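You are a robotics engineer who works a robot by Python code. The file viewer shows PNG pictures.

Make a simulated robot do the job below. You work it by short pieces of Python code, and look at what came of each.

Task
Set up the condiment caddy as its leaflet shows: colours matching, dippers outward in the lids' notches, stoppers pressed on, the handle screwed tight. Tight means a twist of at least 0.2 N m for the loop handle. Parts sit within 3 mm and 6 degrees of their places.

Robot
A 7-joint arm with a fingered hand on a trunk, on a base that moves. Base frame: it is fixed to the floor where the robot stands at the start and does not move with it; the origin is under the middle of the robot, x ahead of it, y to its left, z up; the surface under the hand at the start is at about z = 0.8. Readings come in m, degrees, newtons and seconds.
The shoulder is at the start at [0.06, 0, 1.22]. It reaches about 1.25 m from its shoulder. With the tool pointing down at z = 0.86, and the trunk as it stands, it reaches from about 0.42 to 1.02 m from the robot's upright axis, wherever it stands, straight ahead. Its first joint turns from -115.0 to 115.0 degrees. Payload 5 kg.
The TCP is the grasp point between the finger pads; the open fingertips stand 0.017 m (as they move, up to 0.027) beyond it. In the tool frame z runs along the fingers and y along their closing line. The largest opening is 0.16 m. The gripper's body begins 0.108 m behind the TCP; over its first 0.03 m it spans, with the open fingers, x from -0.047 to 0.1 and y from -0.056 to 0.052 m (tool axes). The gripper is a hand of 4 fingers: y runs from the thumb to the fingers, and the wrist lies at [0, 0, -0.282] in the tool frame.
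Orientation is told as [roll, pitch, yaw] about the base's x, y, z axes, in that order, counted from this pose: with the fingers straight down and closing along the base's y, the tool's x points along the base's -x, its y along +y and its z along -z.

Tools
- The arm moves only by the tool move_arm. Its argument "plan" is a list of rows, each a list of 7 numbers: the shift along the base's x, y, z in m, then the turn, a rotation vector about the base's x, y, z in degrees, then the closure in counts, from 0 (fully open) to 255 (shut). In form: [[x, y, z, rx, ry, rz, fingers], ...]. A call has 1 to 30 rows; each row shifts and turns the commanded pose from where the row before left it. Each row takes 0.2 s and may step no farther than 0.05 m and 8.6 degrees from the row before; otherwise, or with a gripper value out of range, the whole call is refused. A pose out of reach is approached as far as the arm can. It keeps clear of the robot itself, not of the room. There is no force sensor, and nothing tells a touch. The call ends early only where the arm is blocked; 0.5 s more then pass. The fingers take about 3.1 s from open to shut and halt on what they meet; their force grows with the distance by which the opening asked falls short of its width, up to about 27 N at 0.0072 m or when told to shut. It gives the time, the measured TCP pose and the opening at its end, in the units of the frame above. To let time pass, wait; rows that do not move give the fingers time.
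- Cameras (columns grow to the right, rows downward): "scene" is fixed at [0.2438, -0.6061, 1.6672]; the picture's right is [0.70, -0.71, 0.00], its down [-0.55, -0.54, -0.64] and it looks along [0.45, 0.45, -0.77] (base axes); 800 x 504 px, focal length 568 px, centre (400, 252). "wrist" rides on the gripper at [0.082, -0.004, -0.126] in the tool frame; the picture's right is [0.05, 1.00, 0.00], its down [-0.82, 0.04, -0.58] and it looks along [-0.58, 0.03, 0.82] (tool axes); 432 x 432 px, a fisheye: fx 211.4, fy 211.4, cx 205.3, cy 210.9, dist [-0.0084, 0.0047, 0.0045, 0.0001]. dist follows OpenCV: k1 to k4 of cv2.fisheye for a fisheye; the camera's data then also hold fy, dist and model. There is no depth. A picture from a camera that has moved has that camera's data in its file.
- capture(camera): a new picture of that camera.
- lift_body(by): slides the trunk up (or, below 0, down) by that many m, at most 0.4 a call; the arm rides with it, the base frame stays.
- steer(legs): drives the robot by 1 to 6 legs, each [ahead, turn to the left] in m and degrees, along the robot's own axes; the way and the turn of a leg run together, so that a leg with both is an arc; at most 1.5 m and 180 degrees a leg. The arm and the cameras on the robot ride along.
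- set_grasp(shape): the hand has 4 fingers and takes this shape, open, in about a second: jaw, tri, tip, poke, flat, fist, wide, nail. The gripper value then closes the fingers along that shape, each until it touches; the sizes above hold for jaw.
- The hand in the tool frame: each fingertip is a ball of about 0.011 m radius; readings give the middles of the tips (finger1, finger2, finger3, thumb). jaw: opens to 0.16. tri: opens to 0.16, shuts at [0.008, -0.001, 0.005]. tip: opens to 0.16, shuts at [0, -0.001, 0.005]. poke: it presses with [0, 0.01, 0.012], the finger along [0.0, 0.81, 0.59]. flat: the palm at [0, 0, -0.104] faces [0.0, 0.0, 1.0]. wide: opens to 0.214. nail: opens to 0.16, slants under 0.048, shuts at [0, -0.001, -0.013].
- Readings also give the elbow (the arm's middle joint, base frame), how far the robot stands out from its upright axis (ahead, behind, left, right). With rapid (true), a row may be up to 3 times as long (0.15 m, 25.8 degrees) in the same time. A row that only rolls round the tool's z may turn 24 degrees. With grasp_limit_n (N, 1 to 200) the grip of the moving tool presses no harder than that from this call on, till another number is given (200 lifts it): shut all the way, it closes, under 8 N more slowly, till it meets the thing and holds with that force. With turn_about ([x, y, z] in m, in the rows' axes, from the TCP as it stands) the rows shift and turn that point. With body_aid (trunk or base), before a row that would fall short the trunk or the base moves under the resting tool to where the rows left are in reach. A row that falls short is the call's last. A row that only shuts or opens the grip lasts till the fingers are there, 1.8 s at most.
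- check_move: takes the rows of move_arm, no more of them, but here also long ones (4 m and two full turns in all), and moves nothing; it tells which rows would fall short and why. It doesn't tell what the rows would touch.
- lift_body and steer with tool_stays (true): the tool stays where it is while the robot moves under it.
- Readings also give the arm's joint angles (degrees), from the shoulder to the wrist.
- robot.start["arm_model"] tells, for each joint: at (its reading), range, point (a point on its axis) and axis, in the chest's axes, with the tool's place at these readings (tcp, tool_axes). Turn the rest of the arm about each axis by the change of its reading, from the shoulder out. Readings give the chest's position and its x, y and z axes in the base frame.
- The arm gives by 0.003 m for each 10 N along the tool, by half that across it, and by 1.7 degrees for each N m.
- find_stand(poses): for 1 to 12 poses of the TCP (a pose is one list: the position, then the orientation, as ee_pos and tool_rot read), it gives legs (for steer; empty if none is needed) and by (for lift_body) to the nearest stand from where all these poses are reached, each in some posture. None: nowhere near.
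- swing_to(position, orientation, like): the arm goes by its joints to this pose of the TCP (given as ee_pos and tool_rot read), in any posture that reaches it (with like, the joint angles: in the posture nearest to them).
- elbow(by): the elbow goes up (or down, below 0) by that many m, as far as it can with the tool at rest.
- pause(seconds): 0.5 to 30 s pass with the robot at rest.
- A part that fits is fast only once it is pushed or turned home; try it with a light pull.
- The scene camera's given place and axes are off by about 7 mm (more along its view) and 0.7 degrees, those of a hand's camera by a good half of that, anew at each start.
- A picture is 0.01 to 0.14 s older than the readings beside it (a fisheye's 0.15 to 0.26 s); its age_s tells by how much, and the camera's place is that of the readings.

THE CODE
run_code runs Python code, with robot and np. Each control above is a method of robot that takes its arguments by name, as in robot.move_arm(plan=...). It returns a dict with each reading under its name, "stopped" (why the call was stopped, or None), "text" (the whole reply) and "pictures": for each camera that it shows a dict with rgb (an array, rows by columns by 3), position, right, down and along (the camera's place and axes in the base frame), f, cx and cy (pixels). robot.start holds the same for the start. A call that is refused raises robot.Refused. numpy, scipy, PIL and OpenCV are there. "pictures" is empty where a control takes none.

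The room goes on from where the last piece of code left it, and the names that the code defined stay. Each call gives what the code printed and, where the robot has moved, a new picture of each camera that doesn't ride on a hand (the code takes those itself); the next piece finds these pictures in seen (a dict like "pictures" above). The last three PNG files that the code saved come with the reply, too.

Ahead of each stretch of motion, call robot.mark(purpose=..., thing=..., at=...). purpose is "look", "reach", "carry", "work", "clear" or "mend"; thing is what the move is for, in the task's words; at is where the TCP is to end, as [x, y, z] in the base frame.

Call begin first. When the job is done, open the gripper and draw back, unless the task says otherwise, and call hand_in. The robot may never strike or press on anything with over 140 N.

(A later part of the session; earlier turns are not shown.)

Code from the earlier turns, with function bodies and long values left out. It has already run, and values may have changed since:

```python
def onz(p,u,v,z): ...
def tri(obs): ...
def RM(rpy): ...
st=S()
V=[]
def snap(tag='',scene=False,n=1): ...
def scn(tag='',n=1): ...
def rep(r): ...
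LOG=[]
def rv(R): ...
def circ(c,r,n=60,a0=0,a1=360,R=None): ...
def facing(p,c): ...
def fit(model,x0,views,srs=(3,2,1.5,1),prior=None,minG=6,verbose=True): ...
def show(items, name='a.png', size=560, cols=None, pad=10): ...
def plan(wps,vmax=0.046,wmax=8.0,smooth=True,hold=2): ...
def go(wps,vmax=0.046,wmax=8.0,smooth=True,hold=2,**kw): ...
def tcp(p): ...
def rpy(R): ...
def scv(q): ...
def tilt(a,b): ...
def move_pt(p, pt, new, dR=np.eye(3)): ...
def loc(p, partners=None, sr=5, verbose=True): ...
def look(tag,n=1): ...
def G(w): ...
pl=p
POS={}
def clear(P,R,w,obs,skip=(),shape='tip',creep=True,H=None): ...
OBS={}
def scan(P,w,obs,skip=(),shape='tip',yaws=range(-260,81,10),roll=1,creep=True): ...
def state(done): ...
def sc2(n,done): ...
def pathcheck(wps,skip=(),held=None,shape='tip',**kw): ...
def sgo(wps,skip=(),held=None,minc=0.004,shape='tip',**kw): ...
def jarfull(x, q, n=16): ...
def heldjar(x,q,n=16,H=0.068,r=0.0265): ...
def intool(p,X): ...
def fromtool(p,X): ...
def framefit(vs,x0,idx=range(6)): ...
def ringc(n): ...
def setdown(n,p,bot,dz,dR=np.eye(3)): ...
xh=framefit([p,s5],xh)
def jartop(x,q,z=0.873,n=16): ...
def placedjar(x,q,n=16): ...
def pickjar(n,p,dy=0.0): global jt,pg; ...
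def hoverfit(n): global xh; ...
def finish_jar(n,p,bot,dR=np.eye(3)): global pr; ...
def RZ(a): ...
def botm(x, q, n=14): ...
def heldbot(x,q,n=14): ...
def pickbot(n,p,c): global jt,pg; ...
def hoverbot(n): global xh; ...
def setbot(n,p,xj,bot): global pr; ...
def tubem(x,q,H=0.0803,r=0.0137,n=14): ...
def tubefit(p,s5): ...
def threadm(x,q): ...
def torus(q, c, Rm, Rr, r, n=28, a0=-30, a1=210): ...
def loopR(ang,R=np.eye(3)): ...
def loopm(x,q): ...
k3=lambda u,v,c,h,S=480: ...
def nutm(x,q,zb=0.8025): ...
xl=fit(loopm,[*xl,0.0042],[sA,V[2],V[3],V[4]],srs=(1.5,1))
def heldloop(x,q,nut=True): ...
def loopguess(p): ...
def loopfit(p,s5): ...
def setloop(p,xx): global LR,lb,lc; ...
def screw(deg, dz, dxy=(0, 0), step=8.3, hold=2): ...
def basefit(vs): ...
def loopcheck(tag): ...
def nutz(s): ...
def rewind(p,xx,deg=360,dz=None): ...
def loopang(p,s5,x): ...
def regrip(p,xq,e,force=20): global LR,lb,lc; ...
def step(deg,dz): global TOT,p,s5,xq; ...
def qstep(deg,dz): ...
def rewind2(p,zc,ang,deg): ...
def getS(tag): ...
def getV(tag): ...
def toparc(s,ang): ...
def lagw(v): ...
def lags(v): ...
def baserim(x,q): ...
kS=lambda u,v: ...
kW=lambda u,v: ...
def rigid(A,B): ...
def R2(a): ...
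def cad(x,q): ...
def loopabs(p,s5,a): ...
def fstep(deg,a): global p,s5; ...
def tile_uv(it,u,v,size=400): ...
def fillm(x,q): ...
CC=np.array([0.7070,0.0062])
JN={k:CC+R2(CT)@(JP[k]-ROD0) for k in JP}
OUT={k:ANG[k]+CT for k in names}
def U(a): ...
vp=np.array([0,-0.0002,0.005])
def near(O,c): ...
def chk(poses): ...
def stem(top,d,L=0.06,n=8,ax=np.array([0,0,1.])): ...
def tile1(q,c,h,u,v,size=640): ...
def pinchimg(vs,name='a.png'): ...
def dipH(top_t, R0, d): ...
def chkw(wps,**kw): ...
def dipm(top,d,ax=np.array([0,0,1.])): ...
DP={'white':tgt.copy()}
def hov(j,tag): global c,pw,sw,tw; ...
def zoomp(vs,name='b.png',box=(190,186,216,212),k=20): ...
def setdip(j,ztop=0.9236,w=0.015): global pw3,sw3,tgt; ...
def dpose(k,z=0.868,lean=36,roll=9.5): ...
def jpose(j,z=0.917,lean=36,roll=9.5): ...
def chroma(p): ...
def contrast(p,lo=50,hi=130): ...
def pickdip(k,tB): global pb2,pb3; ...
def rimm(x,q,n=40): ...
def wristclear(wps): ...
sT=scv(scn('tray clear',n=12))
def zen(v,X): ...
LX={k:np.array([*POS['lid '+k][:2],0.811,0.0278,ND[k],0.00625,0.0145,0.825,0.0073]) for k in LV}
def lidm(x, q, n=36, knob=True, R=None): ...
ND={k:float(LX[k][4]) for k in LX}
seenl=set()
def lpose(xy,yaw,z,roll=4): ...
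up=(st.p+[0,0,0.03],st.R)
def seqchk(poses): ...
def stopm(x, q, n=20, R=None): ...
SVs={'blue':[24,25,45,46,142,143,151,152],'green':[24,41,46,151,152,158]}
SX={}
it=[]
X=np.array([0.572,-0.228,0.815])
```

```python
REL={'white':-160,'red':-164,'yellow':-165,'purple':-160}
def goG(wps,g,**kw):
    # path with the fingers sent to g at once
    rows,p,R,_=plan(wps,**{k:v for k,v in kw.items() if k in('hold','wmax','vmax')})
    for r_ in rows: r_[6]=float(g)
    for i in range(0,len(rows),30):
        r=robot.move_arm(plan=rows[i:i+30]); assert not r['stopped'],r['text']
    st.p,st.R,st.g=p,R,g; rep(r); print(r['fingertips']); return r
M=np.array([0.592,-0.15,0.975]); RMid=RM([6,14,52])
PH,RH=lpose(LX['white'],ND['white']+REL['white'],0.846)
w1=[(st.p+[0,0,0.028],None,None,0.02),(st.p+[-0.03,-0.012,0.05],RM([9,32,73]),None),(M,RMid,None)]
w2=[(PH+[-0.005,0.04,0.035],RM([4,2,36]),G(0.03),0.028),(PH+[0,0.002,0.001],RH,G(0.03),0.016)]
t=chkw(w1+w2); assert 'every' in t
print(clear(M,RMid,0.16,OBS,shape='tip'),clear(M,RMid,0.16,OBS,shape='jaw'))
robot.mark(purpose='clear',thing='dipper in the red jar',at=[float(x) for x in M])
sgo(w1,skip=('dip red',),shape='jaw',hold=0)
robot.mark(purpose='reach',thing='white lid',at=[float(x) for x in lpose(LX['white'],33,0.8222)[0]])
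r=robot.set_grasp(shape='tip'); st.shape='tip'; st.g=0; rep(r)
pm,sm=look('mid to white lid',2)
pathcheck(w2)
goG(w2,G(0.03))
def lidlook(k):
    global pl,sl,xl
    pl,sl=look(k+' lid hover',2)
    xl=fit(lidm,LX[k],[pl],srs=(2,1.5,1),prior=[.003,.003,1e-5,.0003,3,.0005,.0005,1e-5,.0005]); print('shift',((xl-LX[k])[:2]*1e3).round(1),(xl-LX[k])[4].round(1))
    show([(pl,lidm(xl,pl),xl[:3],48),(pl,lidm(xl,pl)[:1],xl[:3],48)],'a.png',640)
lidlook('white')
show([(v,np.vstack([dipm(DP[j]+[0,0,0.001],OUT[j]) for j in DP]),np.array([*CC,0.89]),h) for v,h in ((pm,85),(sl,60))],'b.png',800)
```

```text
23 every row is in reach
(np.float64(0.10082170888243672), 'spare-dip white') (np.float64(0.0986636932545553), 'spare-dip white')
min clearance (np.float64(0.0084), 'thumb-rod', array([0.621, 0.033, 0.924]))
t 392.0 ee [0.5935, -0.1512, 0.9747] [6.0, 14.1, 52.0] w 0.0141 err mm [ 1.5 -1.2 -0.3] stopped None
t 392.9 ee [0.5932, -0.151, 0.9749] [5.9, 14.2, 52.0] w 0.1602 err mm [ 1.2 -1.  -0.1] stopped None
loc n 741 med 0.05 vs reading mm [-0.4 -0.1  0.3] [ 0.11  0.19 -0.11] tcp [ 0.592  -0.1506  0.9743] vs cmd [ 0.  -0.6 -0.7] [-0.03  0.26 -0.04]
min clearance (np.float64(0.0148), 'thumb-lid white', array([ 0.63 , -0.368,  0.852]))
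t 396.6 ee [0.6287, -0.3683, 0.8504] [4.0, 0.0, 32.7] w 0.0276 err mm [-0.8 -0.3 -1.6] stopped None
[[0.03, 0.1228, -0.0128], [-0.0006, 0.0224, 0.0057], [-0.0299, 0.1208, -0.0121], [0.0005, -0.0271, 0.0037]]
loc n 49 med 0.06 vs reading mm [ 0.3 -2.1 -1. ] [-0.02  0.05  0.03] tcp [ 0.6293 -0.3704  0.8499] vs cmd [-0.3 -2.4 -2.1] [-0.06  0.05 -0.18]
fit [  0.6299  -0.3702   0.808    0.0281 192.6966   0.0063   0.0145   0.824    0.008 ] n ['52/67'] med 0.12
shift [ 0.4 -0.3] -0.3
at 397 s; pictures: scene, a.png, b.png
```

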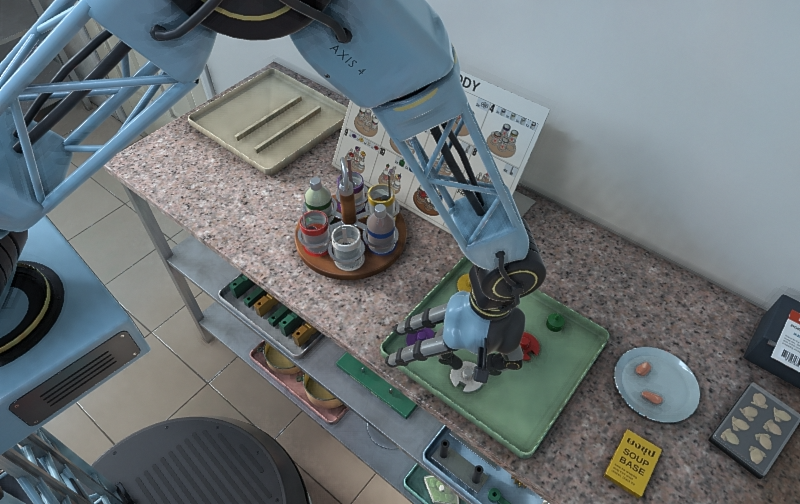

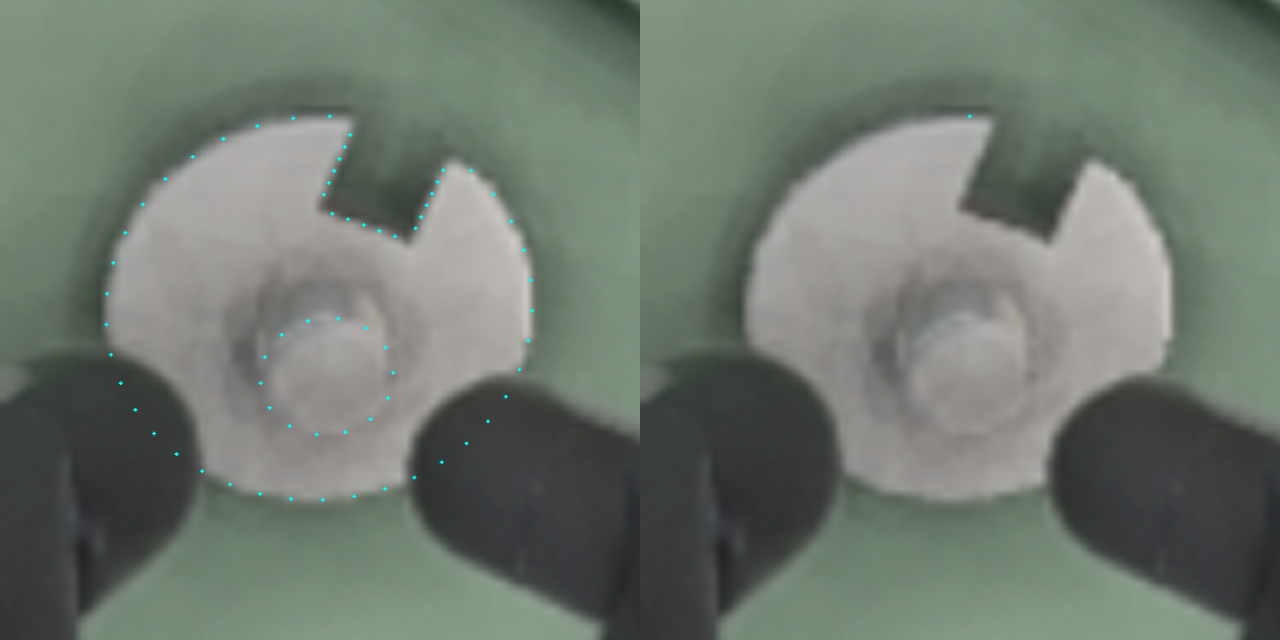

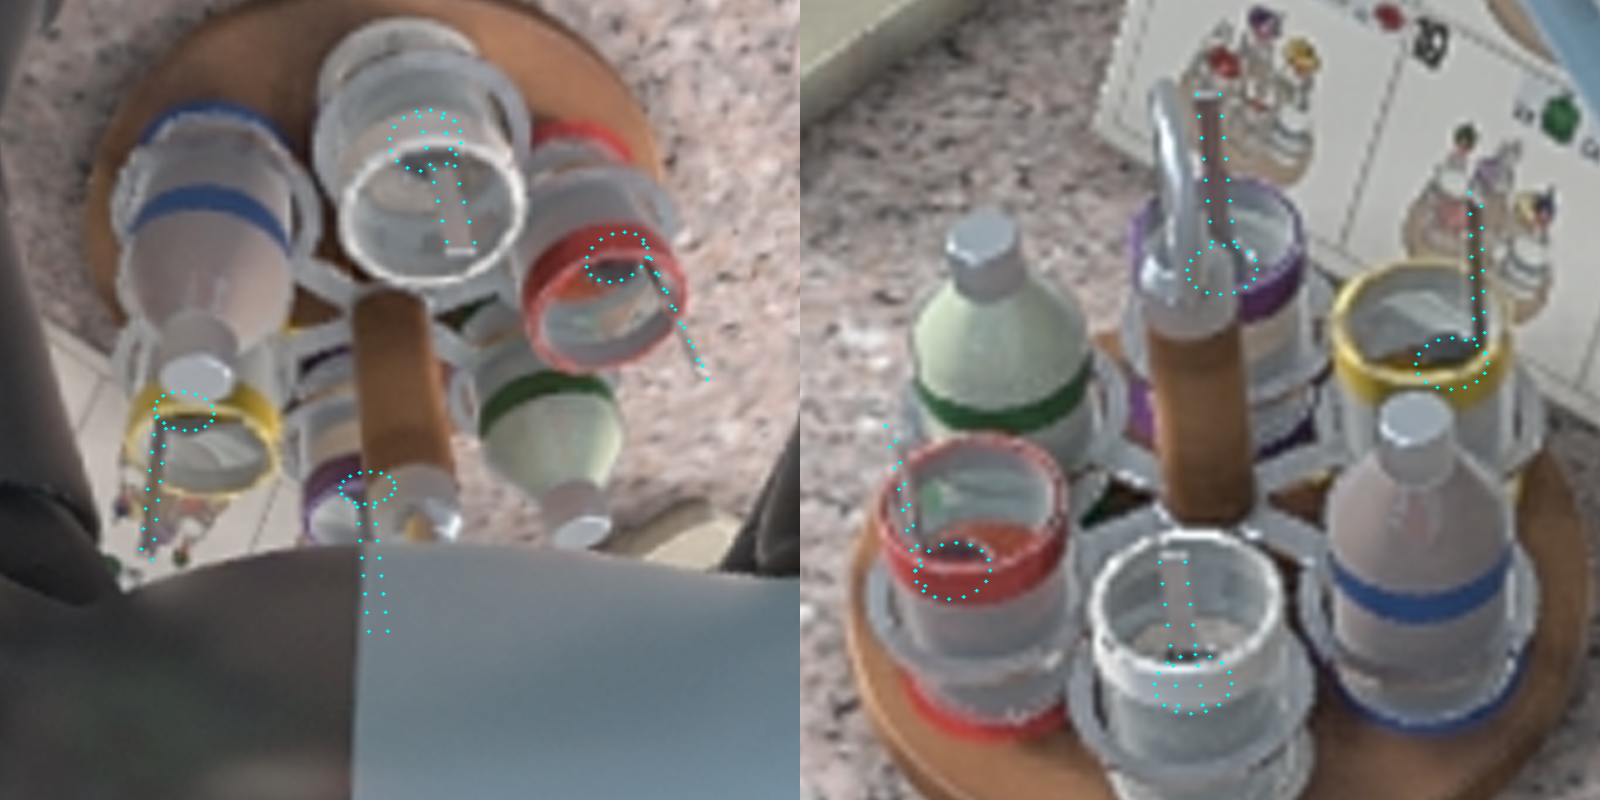

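```python
vk=np.array([0,-0.0005,0.005])
def liddown(k,z=0.8222):
    global pl2
    P,R=move_pt(pl,fromtool(pl,vk),[xl[0],xl[1],z]); print(P-st.p)
    robot.mark(purpose='reach',thing=k+' lid',at=[float(x) for x in P])
    go([(P+[0,0,0.008],R,None,0.012),(P,R,None,0.006)])
    pl2=loc(snap(k+' lid down',n=2)); x2=fit(lidm,xl,[pl2],srs=(2,1.5,1),prior=[.003,.003,1e-5,1e-5,3,1e-5,1e-5,1e-5,1e-5])
    print('pinch-knob mm',((fromtool(pl2,vk)[:2]-x2[:2])*1e3).round(1),'z',fromtool(pl2,vk)[2],[fromtool(pl2,t)[2].round(4) for t in st.last['fingertips']])
    s=scv(scn(k+' lid down',n=4))
    show([(pl2,lidm(x2,pl2),x2[:3],52),(s,lidm(x2,s)[:1],x2[:3],30)],'a.png',640); return x2
xl2=liddown('white')
```

```text
[ 0.0005  0.0004 -0.0227]
t 398.4 ee [0.6309, -0.3699, 0.8292] [3.9, 0.1, 32.7] w 0.0284 err mm [ 0.8 -2.2 -0.1] stopped None
loc n 7 med 0.23 vs reading mm [-1.3 -1.  -0.3] [0.02 0.03 0.07] tcp [ 0.6294 -0.3705  0.8285] vs cmd [-0.7 -2.8 -0.9] [-0.12  0.04 -0.15]
fit [  0.63    -0.3701   0.808    0.0281 191.6305   0.0063   0.0145   0.824    0.008 ] n ['54/67'] med 0.22
pinch-knob mm [-0.5 -0.6] z 0.8234428251586035 [np.float64(0.8524), np.float64(0.8225), np.float64(0.8524), np.float64(0.8229)]
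at 398 s; pictures: scene, a.png
```

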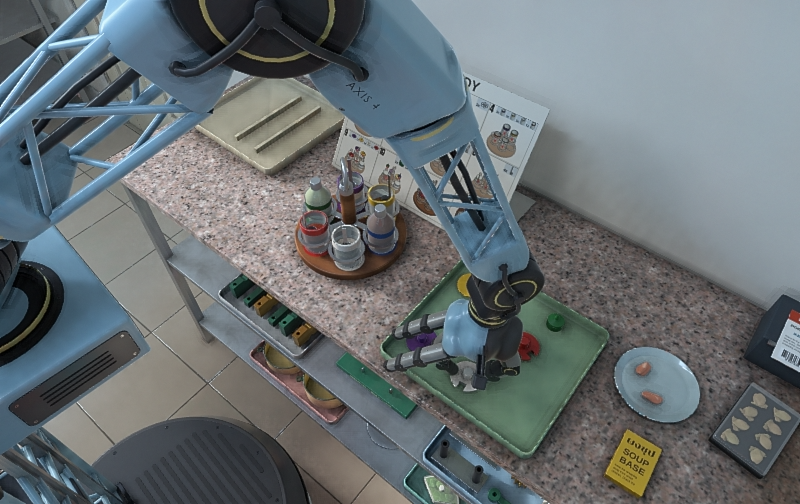

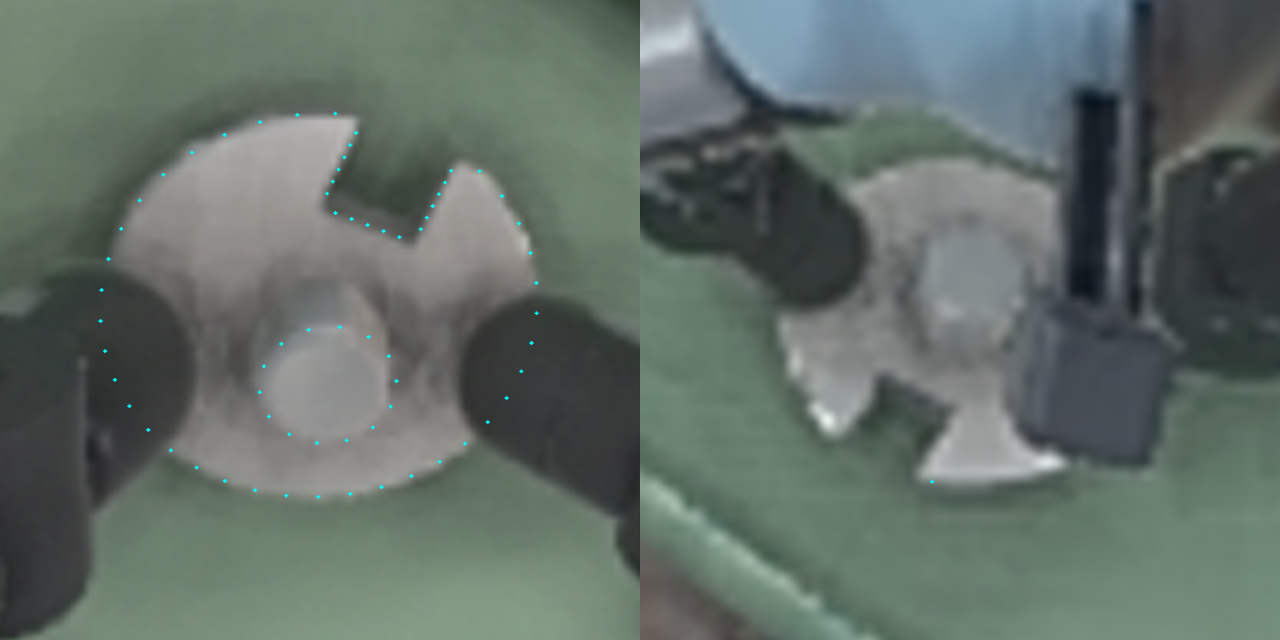

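```python
def heldlid(x,q,n=36):
    # cx,cy,zrim,notch dir,tilt a,tilt b
    return lidm([x[0],x[1],x[2],0.028,x[3],0.00635,0.0147,x[2]+0.0162,0.0076],q,n,R=tilt(x[4],x[5]))
def lidgrip(k,dz,x2,gv=255):
    global pl3,xh,sl3
    rows=[[0,0,dz,0,0,0,G(0.026)],[0,0,0,0,0,0,gv],[0,0,0,0,0,0,gv],[0,0,0.003,0,0,0,gv],[0,0,0.007,0,0,0,gv],[0,0,0.010,0,0,0,gv],[0,0,0,0,0,0,gv],[0,0,0,0,0,0,gv]]
    robot.mark(purpose='carry',thing=k+' lid',at=[float(x) for x in lpose(JN[k],OUT[k]+REL[k],0.9015)[0]])
    r=robot.move_arm(plan=[[float(a) for a in q] for q in rows],grasp_limit_n=8); st.p=st.p+[0,0,dz+0.02]; st.g=gv; rep(r); print(r['fingertips'])
    pl3,sl3=look(k+' lid lifted',3)
    xh=fit(heldlid,[x2[0],x2[1],x2[2]+0.02,x2[4],0,0],[pl3],srs=(4,3,2,1.5,1),prior=[.004,.004,.003,6,5,5]); print('in tool',intool(pl3,xh[:3]))
    show([(pl3,heldlid(xh,pl3),xh[:3],52),(sl3,heldlid(xh,sl3),xh[:3],30)],'a.png',640)
lidgrip('white',-0.0008,xl2,gv=G(0.007))
```

```text
t 400.4 ee [0.6303, -0.3676, 0.8483] [4.1, 0.0, 32.8] w 0.0239 err mm [ 0.2  0.1 -0.2] stopped None
[[0.0301, 0.0951, 0.0043], [-0.0004, 0.0173, 0.0041], [-0.0299, 0.0985, 0.0026], [0.0001, -0.0232, 0.0028]]
loc n 46 med 0.05 vs reading mm [-1.1 -1.4 -0. ] [-0.05 -0.01  0.02] tcp [ 0.6287 -0.3694  0.8477] vs cmd [-1.3 -1.7 -0.8] [-0.05  0.04 -0.15]
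fit [  0.6294  -0.3692   0.8275 186.2267  -7.0204  -0.586 ] n ['41/67'] med 0.3
in tool [-0.0007 -0.0016  0.0202]
at 400 s; pictures: scene, a.png
```

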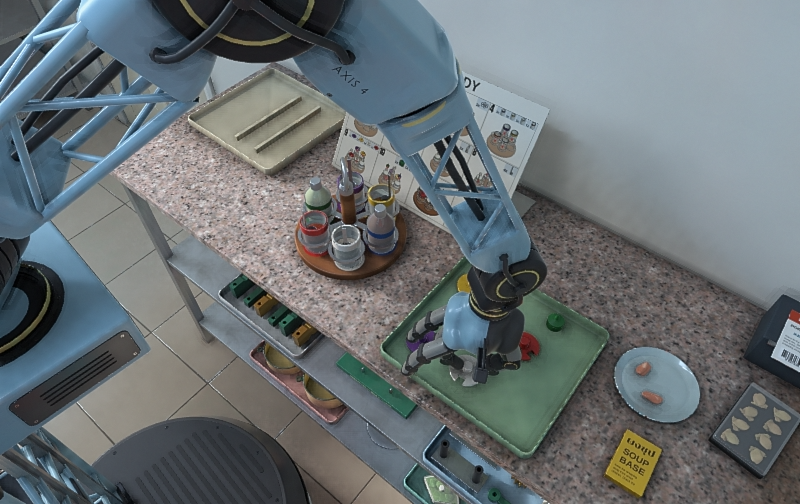

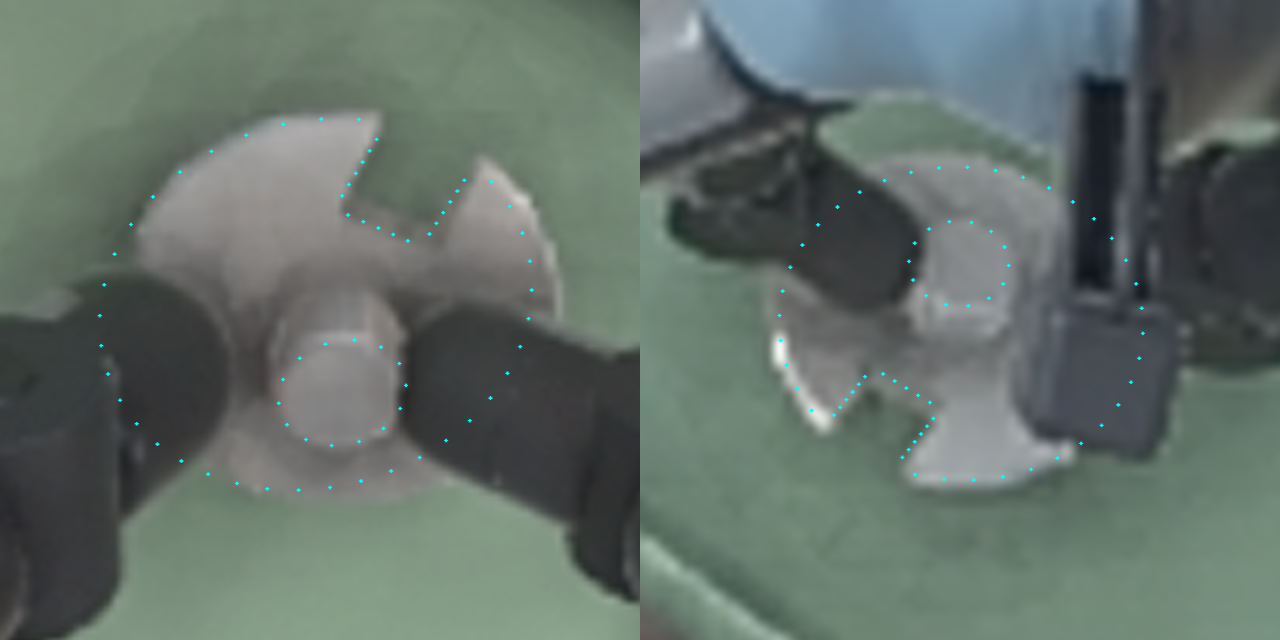

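```python
pl4=loc(snap('white lid lifted 2',n=6)); s4=scv(scn('white lid lifted 2',n=10))
s3=getS('white lid down')
c0=np.array([0.630,-0.370,0.815])
show([(contrast(pl2,20,170),c0[None]-[0,0,.1],fromtool(pl2,[0,0,0.01]),40),(contrast(pl4,20,170),c0[None]-[0,0,.1],fromtool(pl4,[0,0,0.01]),40),(s3,circ([0.63,-0.37,0.808],0.028,30),c0,36),(s4,circ([0.63,-0.37,0.808],0.028,30),c0,36)],'a.png',750)
print(st.last['text'])
```

```text
loc n 46 med 0.05 vs reading mm [-1.1 -1.4 -0. ] [-0.05 -0.01  0.03] tcp [ 0.6287 -0.3693  0.8477] vs cmd [-1.4 -1.7 -0.8] [-0.05  0.04 -0.15]
time_s: 400.4
ee_pos: [0.6303, -0.3676, 0.8483]
tool_rot: [4.1, 0.0, 32.8]
grip_width: 0.0239
shape: tip
fingertips: [[0.0301, 0.0951, 0.0043], [-0.0004, 0.0173, 0.0041], [-0.0299, 0.0985, 0.0026], [0.0001, -0.0232, 0.0028]]
joint angles: [45.4, 46.6, 8.7, 109.9, -10.9, 28.1, -152.2]
elbow: [0.4377, -0.2745, 1.5323]
joints allow a turn about the tool's z of: [360.0, -60.0]
trunk travel left (down, up): [-0.575, 0.415]
robot x, y, heading: [0.095, -0.0005, -0.3]
stands out: [0.611, 0.31, 0.35, 0.447]
chest position: [0.0992, -0.0009, 1.2192]
chest axes: [[1.0, -0.0017, -0.0001], [0.0017, 1.0, 0.0002], [0.0001, -0.0002, 1.0]]
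at 400 s; pictures: a.png
```

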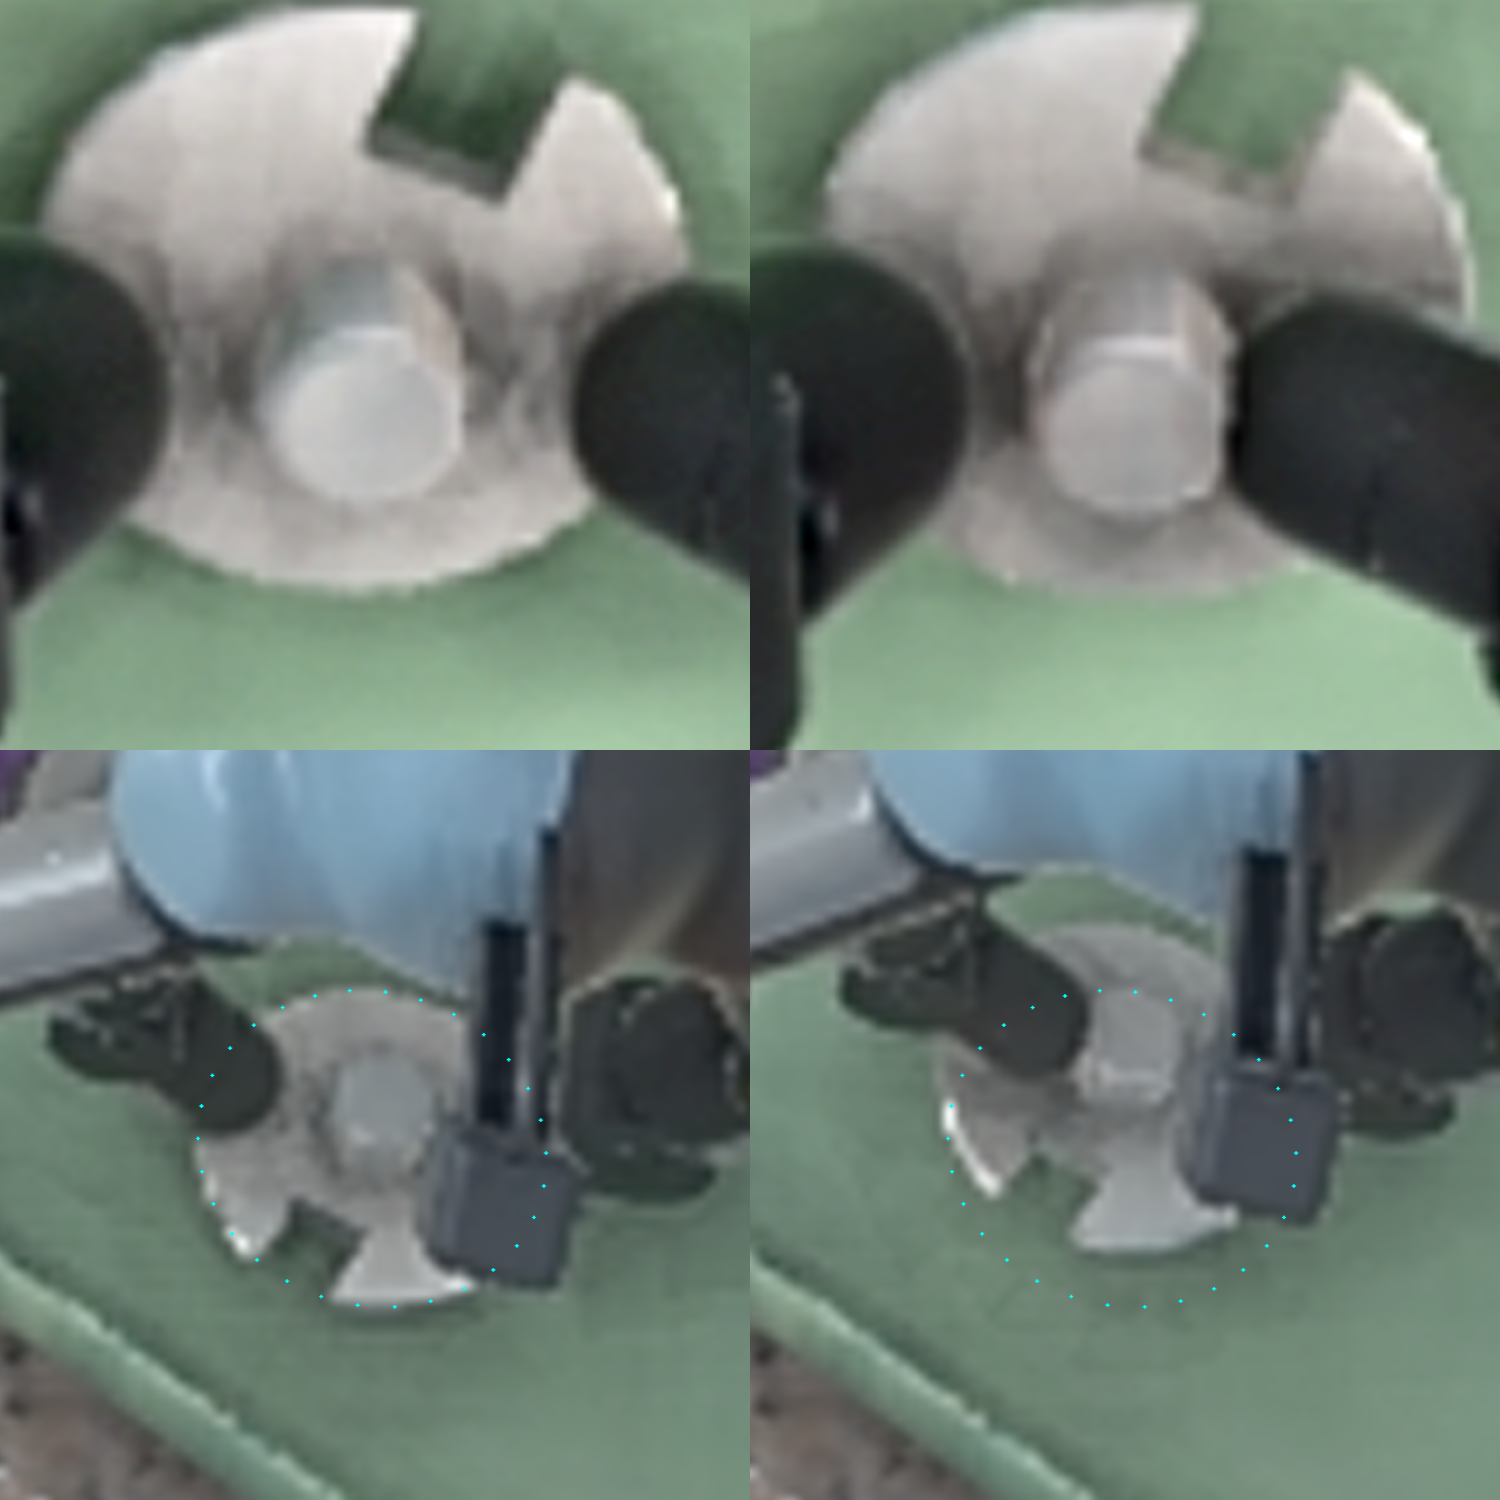

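```python
uy=np.array([*U(123),0])
x0=[0.63+0.003*uy[0]-0.001,-0.3695+0.003*uy[1],0.8275,189,5,3.3]
xh=fit(heldlid,x0,[pl4,s4],srs=(3,2,1.5,1),prior=[.004,.004,.003,6,8,8]); n=tilt(xh[4],xh[5])[:,2]
print('in tool',intool(pl4,xh[:3]),'normal in tool',tcp(pl4)[1].T@n)
for t in st.last['fingertips'][1::2]:
    X=fromtool(pl4,t); d=X-xh[:3]; print('above rim plane',(d@n).round(4),'radial',np.linalg.norm(d-(d@n)*n).round(4))
for L in LOG[-3:]: print(L[2],L[6],L[7][1],L[7][3])
# lid on the tray: free heights
def lidtop(x,q):
    f=facing(q,x[:2]); c=np.array(x[:3]); A=circ(c,x[3],30,f+100,f+260); a=np.degrees(np.arctan2(A[:,1]-c[1],A[:,0]-c[0])); 
    return np.vstack([A,circ([c[0],c[1],x[4]],x[5],12,f+100,f+260)])
for k,vs in (('white',[V[36],V[46],V[158],pl,pl2]),('red',[V[25],V[36],V[152],V[46]]),('yellow',[V[25],V[24],V[40],V[46]]),('purple',[V[41],V[46],V[45],V[143]])):
    fit(lidtop,[*LX[k][:2],0.810,0.028,0.8245,0.0076],vs+[sT],srs=(2,1.5,1),prior=[.003,.003,.003,.001,.003,.001],minG=3)
show([(pl4,heldlid(xh,pl4),xh[:3],52),(s4,heldlid(xh,s4),xh[:3],30)],'a.png',640)
```

```text
fit [  0.6267  -0.3681   0.8316 192.0386   5.103    1.6371] n ['40/67', '53/67'] med 0.25
in tool [0.001  0.001  0.0163] normal in tool [ 0.0253 -0.0209 -0.9995]
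above rim plane 0.0118 radial 0.0167
above rim plane 0.0139 radial 0.0239
255 0.0 [-0.0001, 0.0109, 0.0067] [-0.0003, -0.0091, 0.004]
231.09375 0.0141 [-0.0006, 0.0178, 0.0069] [0.0004, -0.0204, 0.0031]
207.1875 0.0284 [0.0003, 0.0268, 0.0078] [0.0005, -0.0271, 0.0037]
fit [ 0.6297 -0.3698  0.809   0.0277  0.8247  0.0073] n ['42/42', '34/42', '15/42', '27/42', '29/42', '42/42'] med 0.14
fit [ 0.7431 -0.4017  0.8086  0.0274  0.823   0.0079] n ['40/42', '40/42', '35/42', '40/42', '42/42'] med 0.23
fit [ 0.7796 -0.2537  0.8092  0.0279  0.8253  0.0073] n ['42/42', '42/42', '40/42', '24/42', '42/42'] med 0.13
fit [ 0.627  -0.2679  0.8075  0.0279  0.8251  0.0071] n ['42/42', '39/42', '42/42', '42/42', '42/42'] med 0.15
at 400 s; pictures: a.png
```

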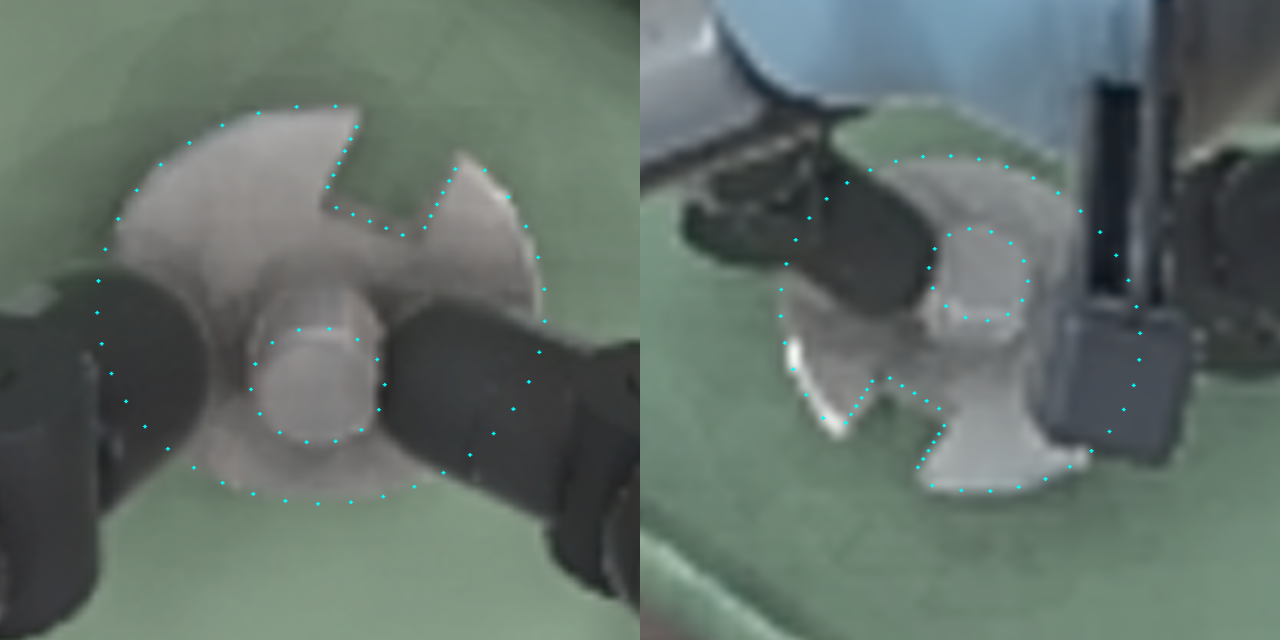

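```python
robot.mark(purpose='mend',thing='white lid',at=[float(x) for x in st.p+[0,0,-0.0173]])
gv=st.g; sh=0.0012*uy
rows=[[0,0,-0.009,0,0,0,gv],[0,0,-0.007,0,0,0,gv],[0,0,-0.0027,0,0,0,gv],[0,0,0,0,0,0,gv],[0,0,0,0,0,0,G(0.022)],[sh[0],sh[1],0.0014,0,0,0,G(0.027)],[0,0,0,0,0,0,G(0.027)],[0,0,0,0,0,0,G(0.027)]]
r=robot.move_arm(plan=[[float(a) for a in q] for q in rows]); st.p=st.p+np.array(rows)[:,:3].sum(0); st.g=G(0.027); rep(r); print(r['fingertips'])
pl2=loc(snap('white lid down 2',n=3)); x0=xl2.copy(); x0[:2]+=0.002*uy[:2]; x0[2]=0.8085
xl2=fit(lidm,x0,[pl2],srs=(4,3,2,1.5,1),prior=[.003,.003,1e-5,1e-5,3,1e-5,1e-5,1e-5,1e-5])
print('knob in tool',intool(pl2,[*xl2[:2],0.8245]),[fromtool(pl2,t)[2].round(4) for t in st.last['fingertips']])
show([(pl2,lidm(xl2,pl2),xl2[:3],52),(pl2,lidm(xl2,pl2)[:1],xl2[:3],52)],'a.png',640)
```

```text
t 402.1 ee [0.6305, -0.3669, 0.8311] [4.1, 0.0, 32.8] w 0.0248 err mm [ 1.1 -0.2 -0.1] stopped None
[[0.0301, 0.0951, 0.0043], [-0.0002, 0.0181, 0.0054], [-0.0299, 0.0985, 0.0026], [-0.0004, -0.0243, 0.0049]]
loc n 5 med 0.14 vs reading mm [-1.2 -1.9 -0.3] [-0.01  0.    0.04] tcp [ 0.6289 -0.3683  0.8306] vs cmd [-0.5 -1.7 -0.6] [ 0.    0.07 -0.06]
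fit [  0.6286  -0.3676   0.8085   0.0281 191.5546   0.0063   0.0145   0.824    0.008 ] n ['44/67'] med 0.13
knob in tool [-0.0001  0.0003  0.0062] [np.float64(0.8331), np.float64(0.8265), np.float64(0.8349), np.float64(0.824)]
at 403 s; pictures: scene, a.png
```

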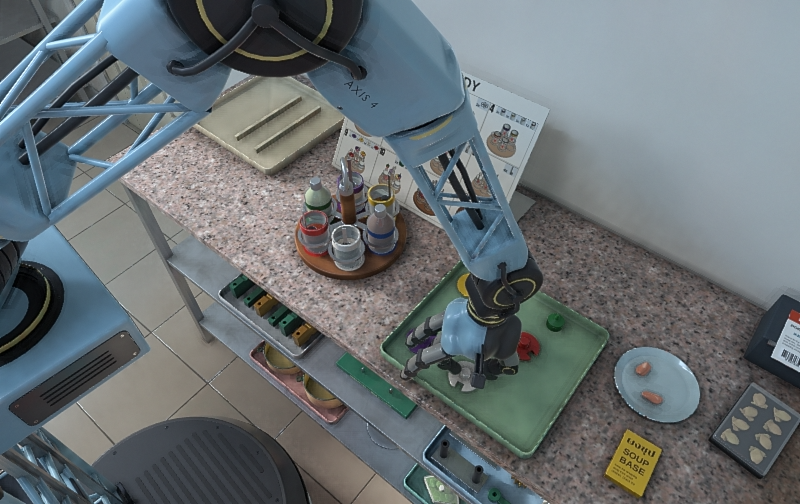

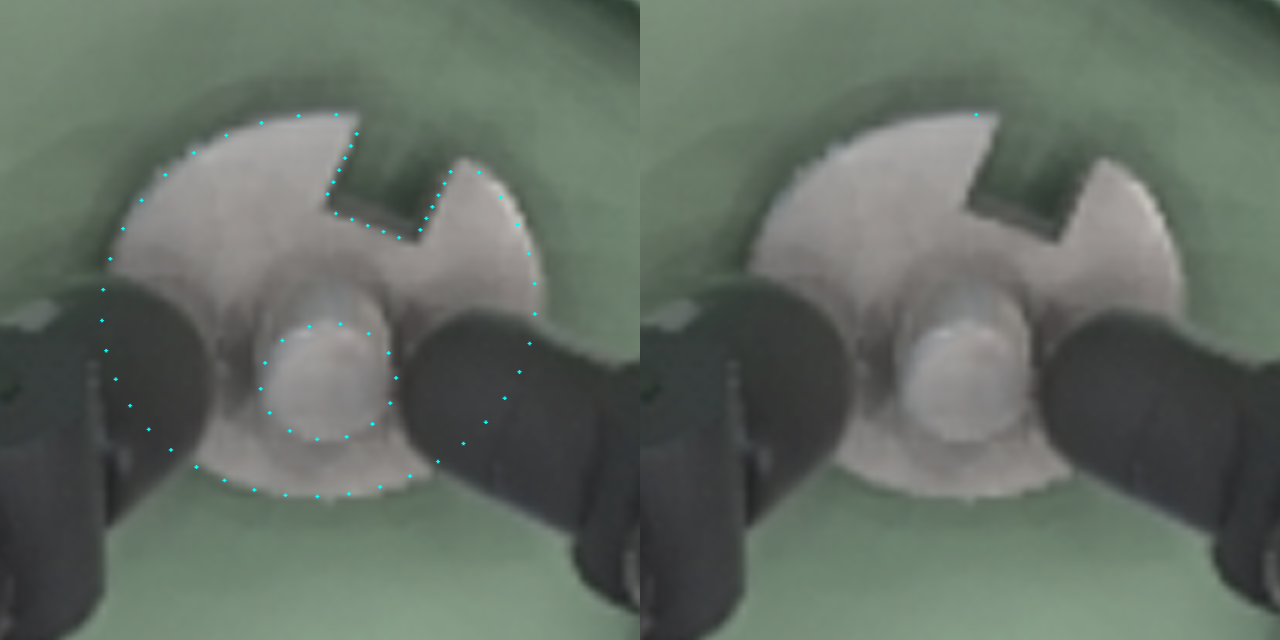

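```python
R=RM([2.6,0,rpy(st.R)[2]]); P=st.p+st.R@vk-R@vk+0.0006*uy; dr=np.degrees(rv(R@st.R.T))
r=robot.move_arm(plan=[[*map(float,P-st.p),*map(float,dr),G(0.027)],[0,0,0,0,0,0,255]],grasp_limit_n=8); st.p,st.R,st.g=P,R,255; rep(r); print(r['fingertips'])
pl3=loc(snap('white lid regrip',n=3))
xh=fit(heldlid,[*xl2[:3],xl2[4],0,0],[pl3],srs=(3,2,1.5,1),prior=[.003,.003,1e-4,6,5,5]); print('in tool',intool(pl3,xh[:3]),[fromtool(pl3,t)[2].round(4) for t in st.last['fingertips']])
show([(pl3,heldlid(xh,pl3),xh[:3],52),(contrast(pl3,20,170),heldlid(xh,pl3)[:1],xh[:3],52)],'a.png',640)
```

```text
t 404.0 ee [0.6301, -0.3667, 0.8309] [2.5, -0.3, 32.8] w 0.0153 err mm [ 1.1 -0.6 -0.3] stopped None
[[0.0299, 0.1119, -0.004], [0.0006, 0.015, 0.0042], [-0.0301, 0.1095, -0.0035], [0.0001, -0.0199, 0.004]]
loc n 16 med 0.17 vs reading mm [-1.4 -1.2 -0.6] [ 0.   -0.    0.02] tcp [ 0.6282 -0.3678  0.8297] vs cmd [-0.8 -1.7 -1.5] [ 0.09 -0.32 -0.15]
fit [  0.6278  -0.3696   0.8085 194.0499  -0.3944  -0.5648] n ['49/67'] med 0.17
in tool [ 0.0014 -0.0023  0.0211] [np.float64(0.8384), np.float64(0.8262), np.float64(0.8382), np.float64(0.8249)]
at 404 s; pictures: scene, a.png
```

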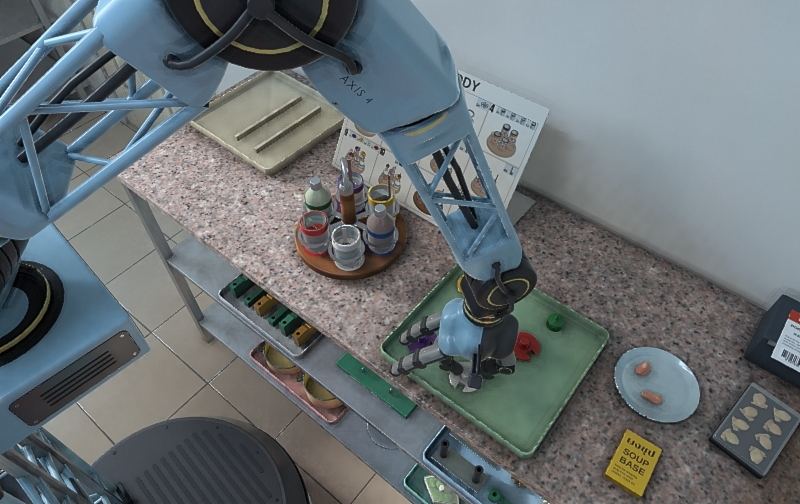

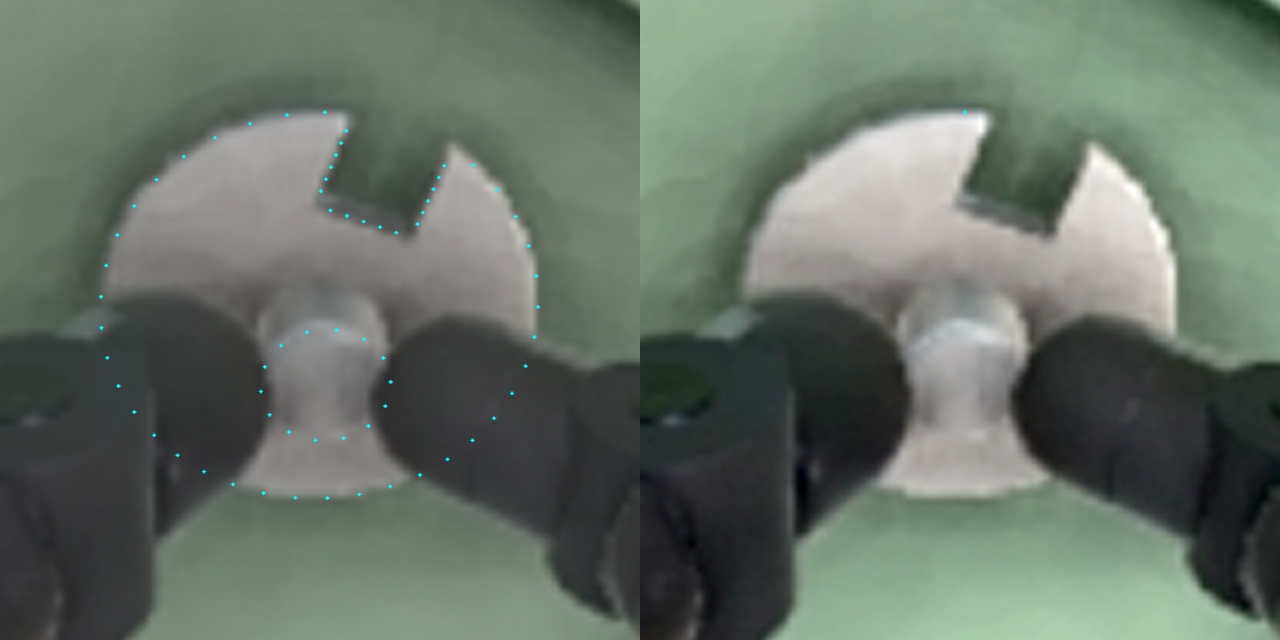

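```python
robot.mark(purpose='carry',thing='white lid',at=[float(x) for x in lpose(JN['white'],65,0.903)[0]])
go([(st.p+[0,0,0.006],None,None,0.004),(st.p+[0,0,0.025],None,None,0.012)])
print(st.last['fingertips'])
lt=intool(pl3,xh[:3]); 
pl4,s4=look('white lid lifted 3',3); s4=scv(scn('white lid lifted 3',n=6))
x0=[*fromtool(pl4,lt),xh[3],0,0]
xh2=fit(heldlid,x0,[pl4],srs=(3,2,1.5,1),prior=[.003,.003,5e-4,6,5,5]); print('in tool',intool(pl4,xh2[:3]),lt)
show([(pl4,heldlid(xh2,pl4),xh2[:3],52),(s4,heldlid(xh2,s4),xh2[:3],30)],'a.png',640)
```

```text
t 405.7 ee [0.6293, -0.3659, 0.8553] [2.5, -0.3, 32.8] w 0.014 err mm [ 0.3  0.2 -0.9] stopped None
[[0.0299, 0.1081, -0.003], [-0.0006, 0.0148, 0.0062], [-0.0308, 0.1067, -0.0012], [0.0001, -0.0199, 0.004]]
loc n 75 med 0.05 vs reading mm [-0.5 -2.1 -0.9] [-0.04  0.09 -0.05] tcp [ 0.629  -0.3681  0.8548] vs cmd [-0.1 -2.1 -1.4] [ 0.03 -0.25 -0.18]
fit [  0.6282  -0.3705   0.8334 193.6472   2.2109  -1.2154] n ['47/67'] med 0.12
in tool [ 0.002  -0.0025  0.0213] [ 0.0014 -0.0023  0.0211]
at 406 s; pictures: scene, a.png
```

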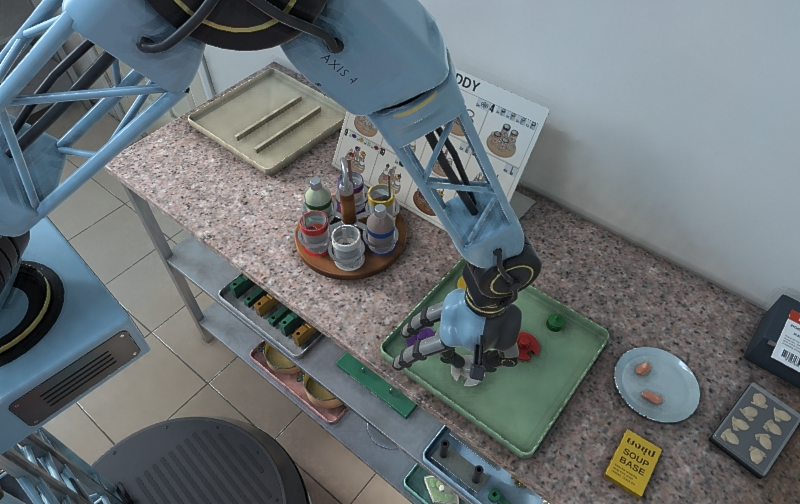

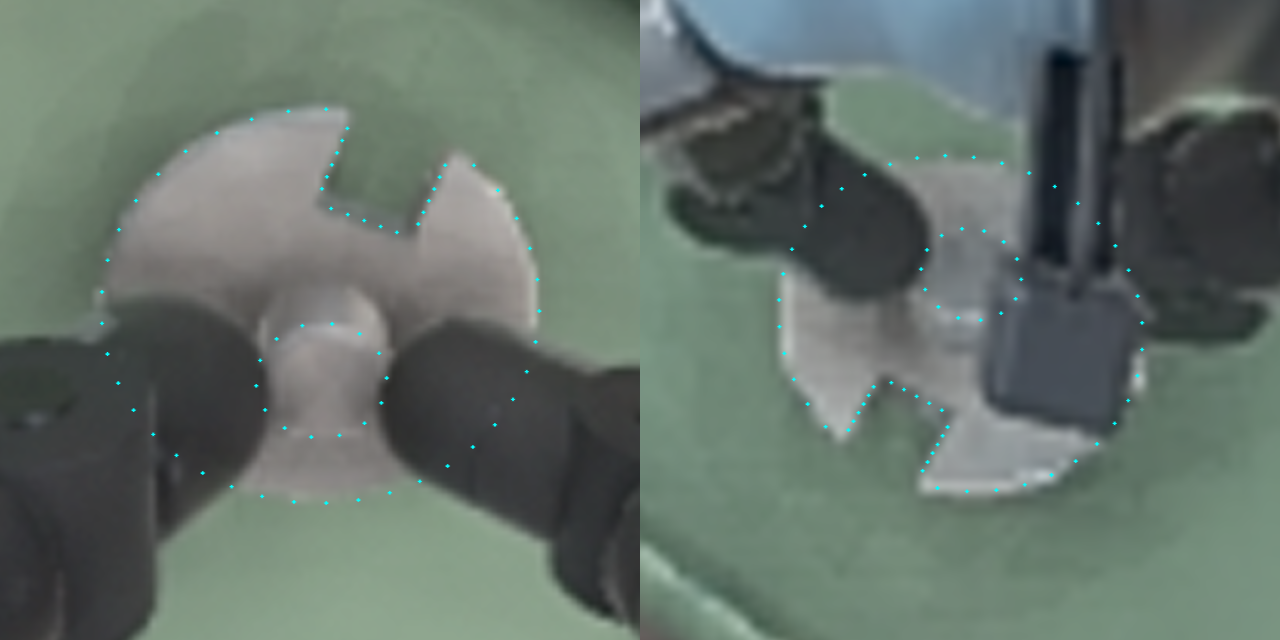

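```python
HL=np.array([[*(np.array([0.002,-0.002,0.0235])+[*(0.0235*U(a)),0]),0.0045] for a in range(0,360,20)]+[[0.002,-0.002,0.0235,0.0045]])
def lidtarget(p,xh,k,z,tf=1.0):
    dR=RZ((OUT[k]-xh[3]+180)%360-180)@tilt(-xh[4]*tf,-xh[5]*tf)
    return move_pt(p,xh[:3],[*JN[k],z],dR)
def lidhov(k,tag,pprev,xprev,n=3):
    global ph,sh_,xh
    lt=intool(pprev,xprev[:3]); ph,sh_=look(tag,n); sh_=scv(scn(tag,n=6))
    dR=tcp(ph)[1]@tcp(pprev)[1].T; Rl=dR@tilt(xprev[4],xprev[5])@RZ(xprev[3]); nz=Rl[:,2]
    x0=[*fromtool(ph,lt),np.degrees(np.arctan2(Rl[1,0],Rl[0,0])),np.degrees(-nz[1]),np.degrees(nz[0])]
    xh=fit(heldlid,x0,[ph],srs=(3,2,1.5,1),prior=[.003,.003,3e-4,6,3,3]); print('in tool',intool(ph,xh[:3]),'off mm',((xh[:2]-JN[k])*1e3).round(1),'notch off',round((xh[3]-OUT[k]+180)%360-180,1))
    ex_=np.vstack([stem(DP[k]+[0,0,0.001],OUT[k],L=0.035,n=6),circ([*JN[k],0.887],0.0265,24)])
    cc=(xh[:3]+np.array([*JN[k],0.887]))/2
    show([(ph,np.vstack([heldlid(xh,ph),ex_]),cc,72),(sh_,np.vstack([heldlid(xh,sh_),ex_]),cc,32),(ph,ex_[:1],cc,72),(sh_,ex_[:1],cc,32)],'a.png',700)
print(RZ(90)@[1,0,0])
P,R=lidtarget(pl4,xh2,'white',0.938,tf=0.6); print(P,rpy(R))
wps=[(np.array([0.63,-0.33,0.915]),RM([2.5,0,37]),None,0.035),(P+[-0.008,-0.07,0.01],RM([*rpy(R)[:2],60]),None,0.04),(P,R,None,0.025)]
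t=chkw(wps); assert 'every' in t
OBS.pop('lid white',None)
sgo(wps,held=HL,minc=0.004)
lidhov('white','white lid over jar',pl4,xh2)
```

```text
[0. 1. 0.]
[ 0.6546 -0.0412  0.9608] [ 1.8836  1.3336 64.4571]
15 every row is in reach
min clearance (np.float64(0.0091), 'held-dip white', array([ 0.655, -0.041,  0.961]))
t 408.8 ee [0.6551, -0.0417, 0.9607] [1.8, 1.1, 64.1] w 0.0147 err mm [ 0.5 -0.5 -0.1] stopped None
loc n 839 med 0.09 vs reading mm [-0.1 -1.7 -0.3] [-0.03  0.16 -0.02] tcp [ 0.6549 -0.0435  0.9596] vs cmd [ 0.4 -2.3 -1.2] [ 0.12 -0.11 -0.36]
fit [   0.6549   -0.0469    0.9383 -135.2299   -0.1506    2.6927] n ['40/67'] med 0.2
in tool [ 0.0026 -0.0022  0.0213] off mm [-0.1 -0.6] notch off -0.4
at 409 s; pictures: scene, a.png
```

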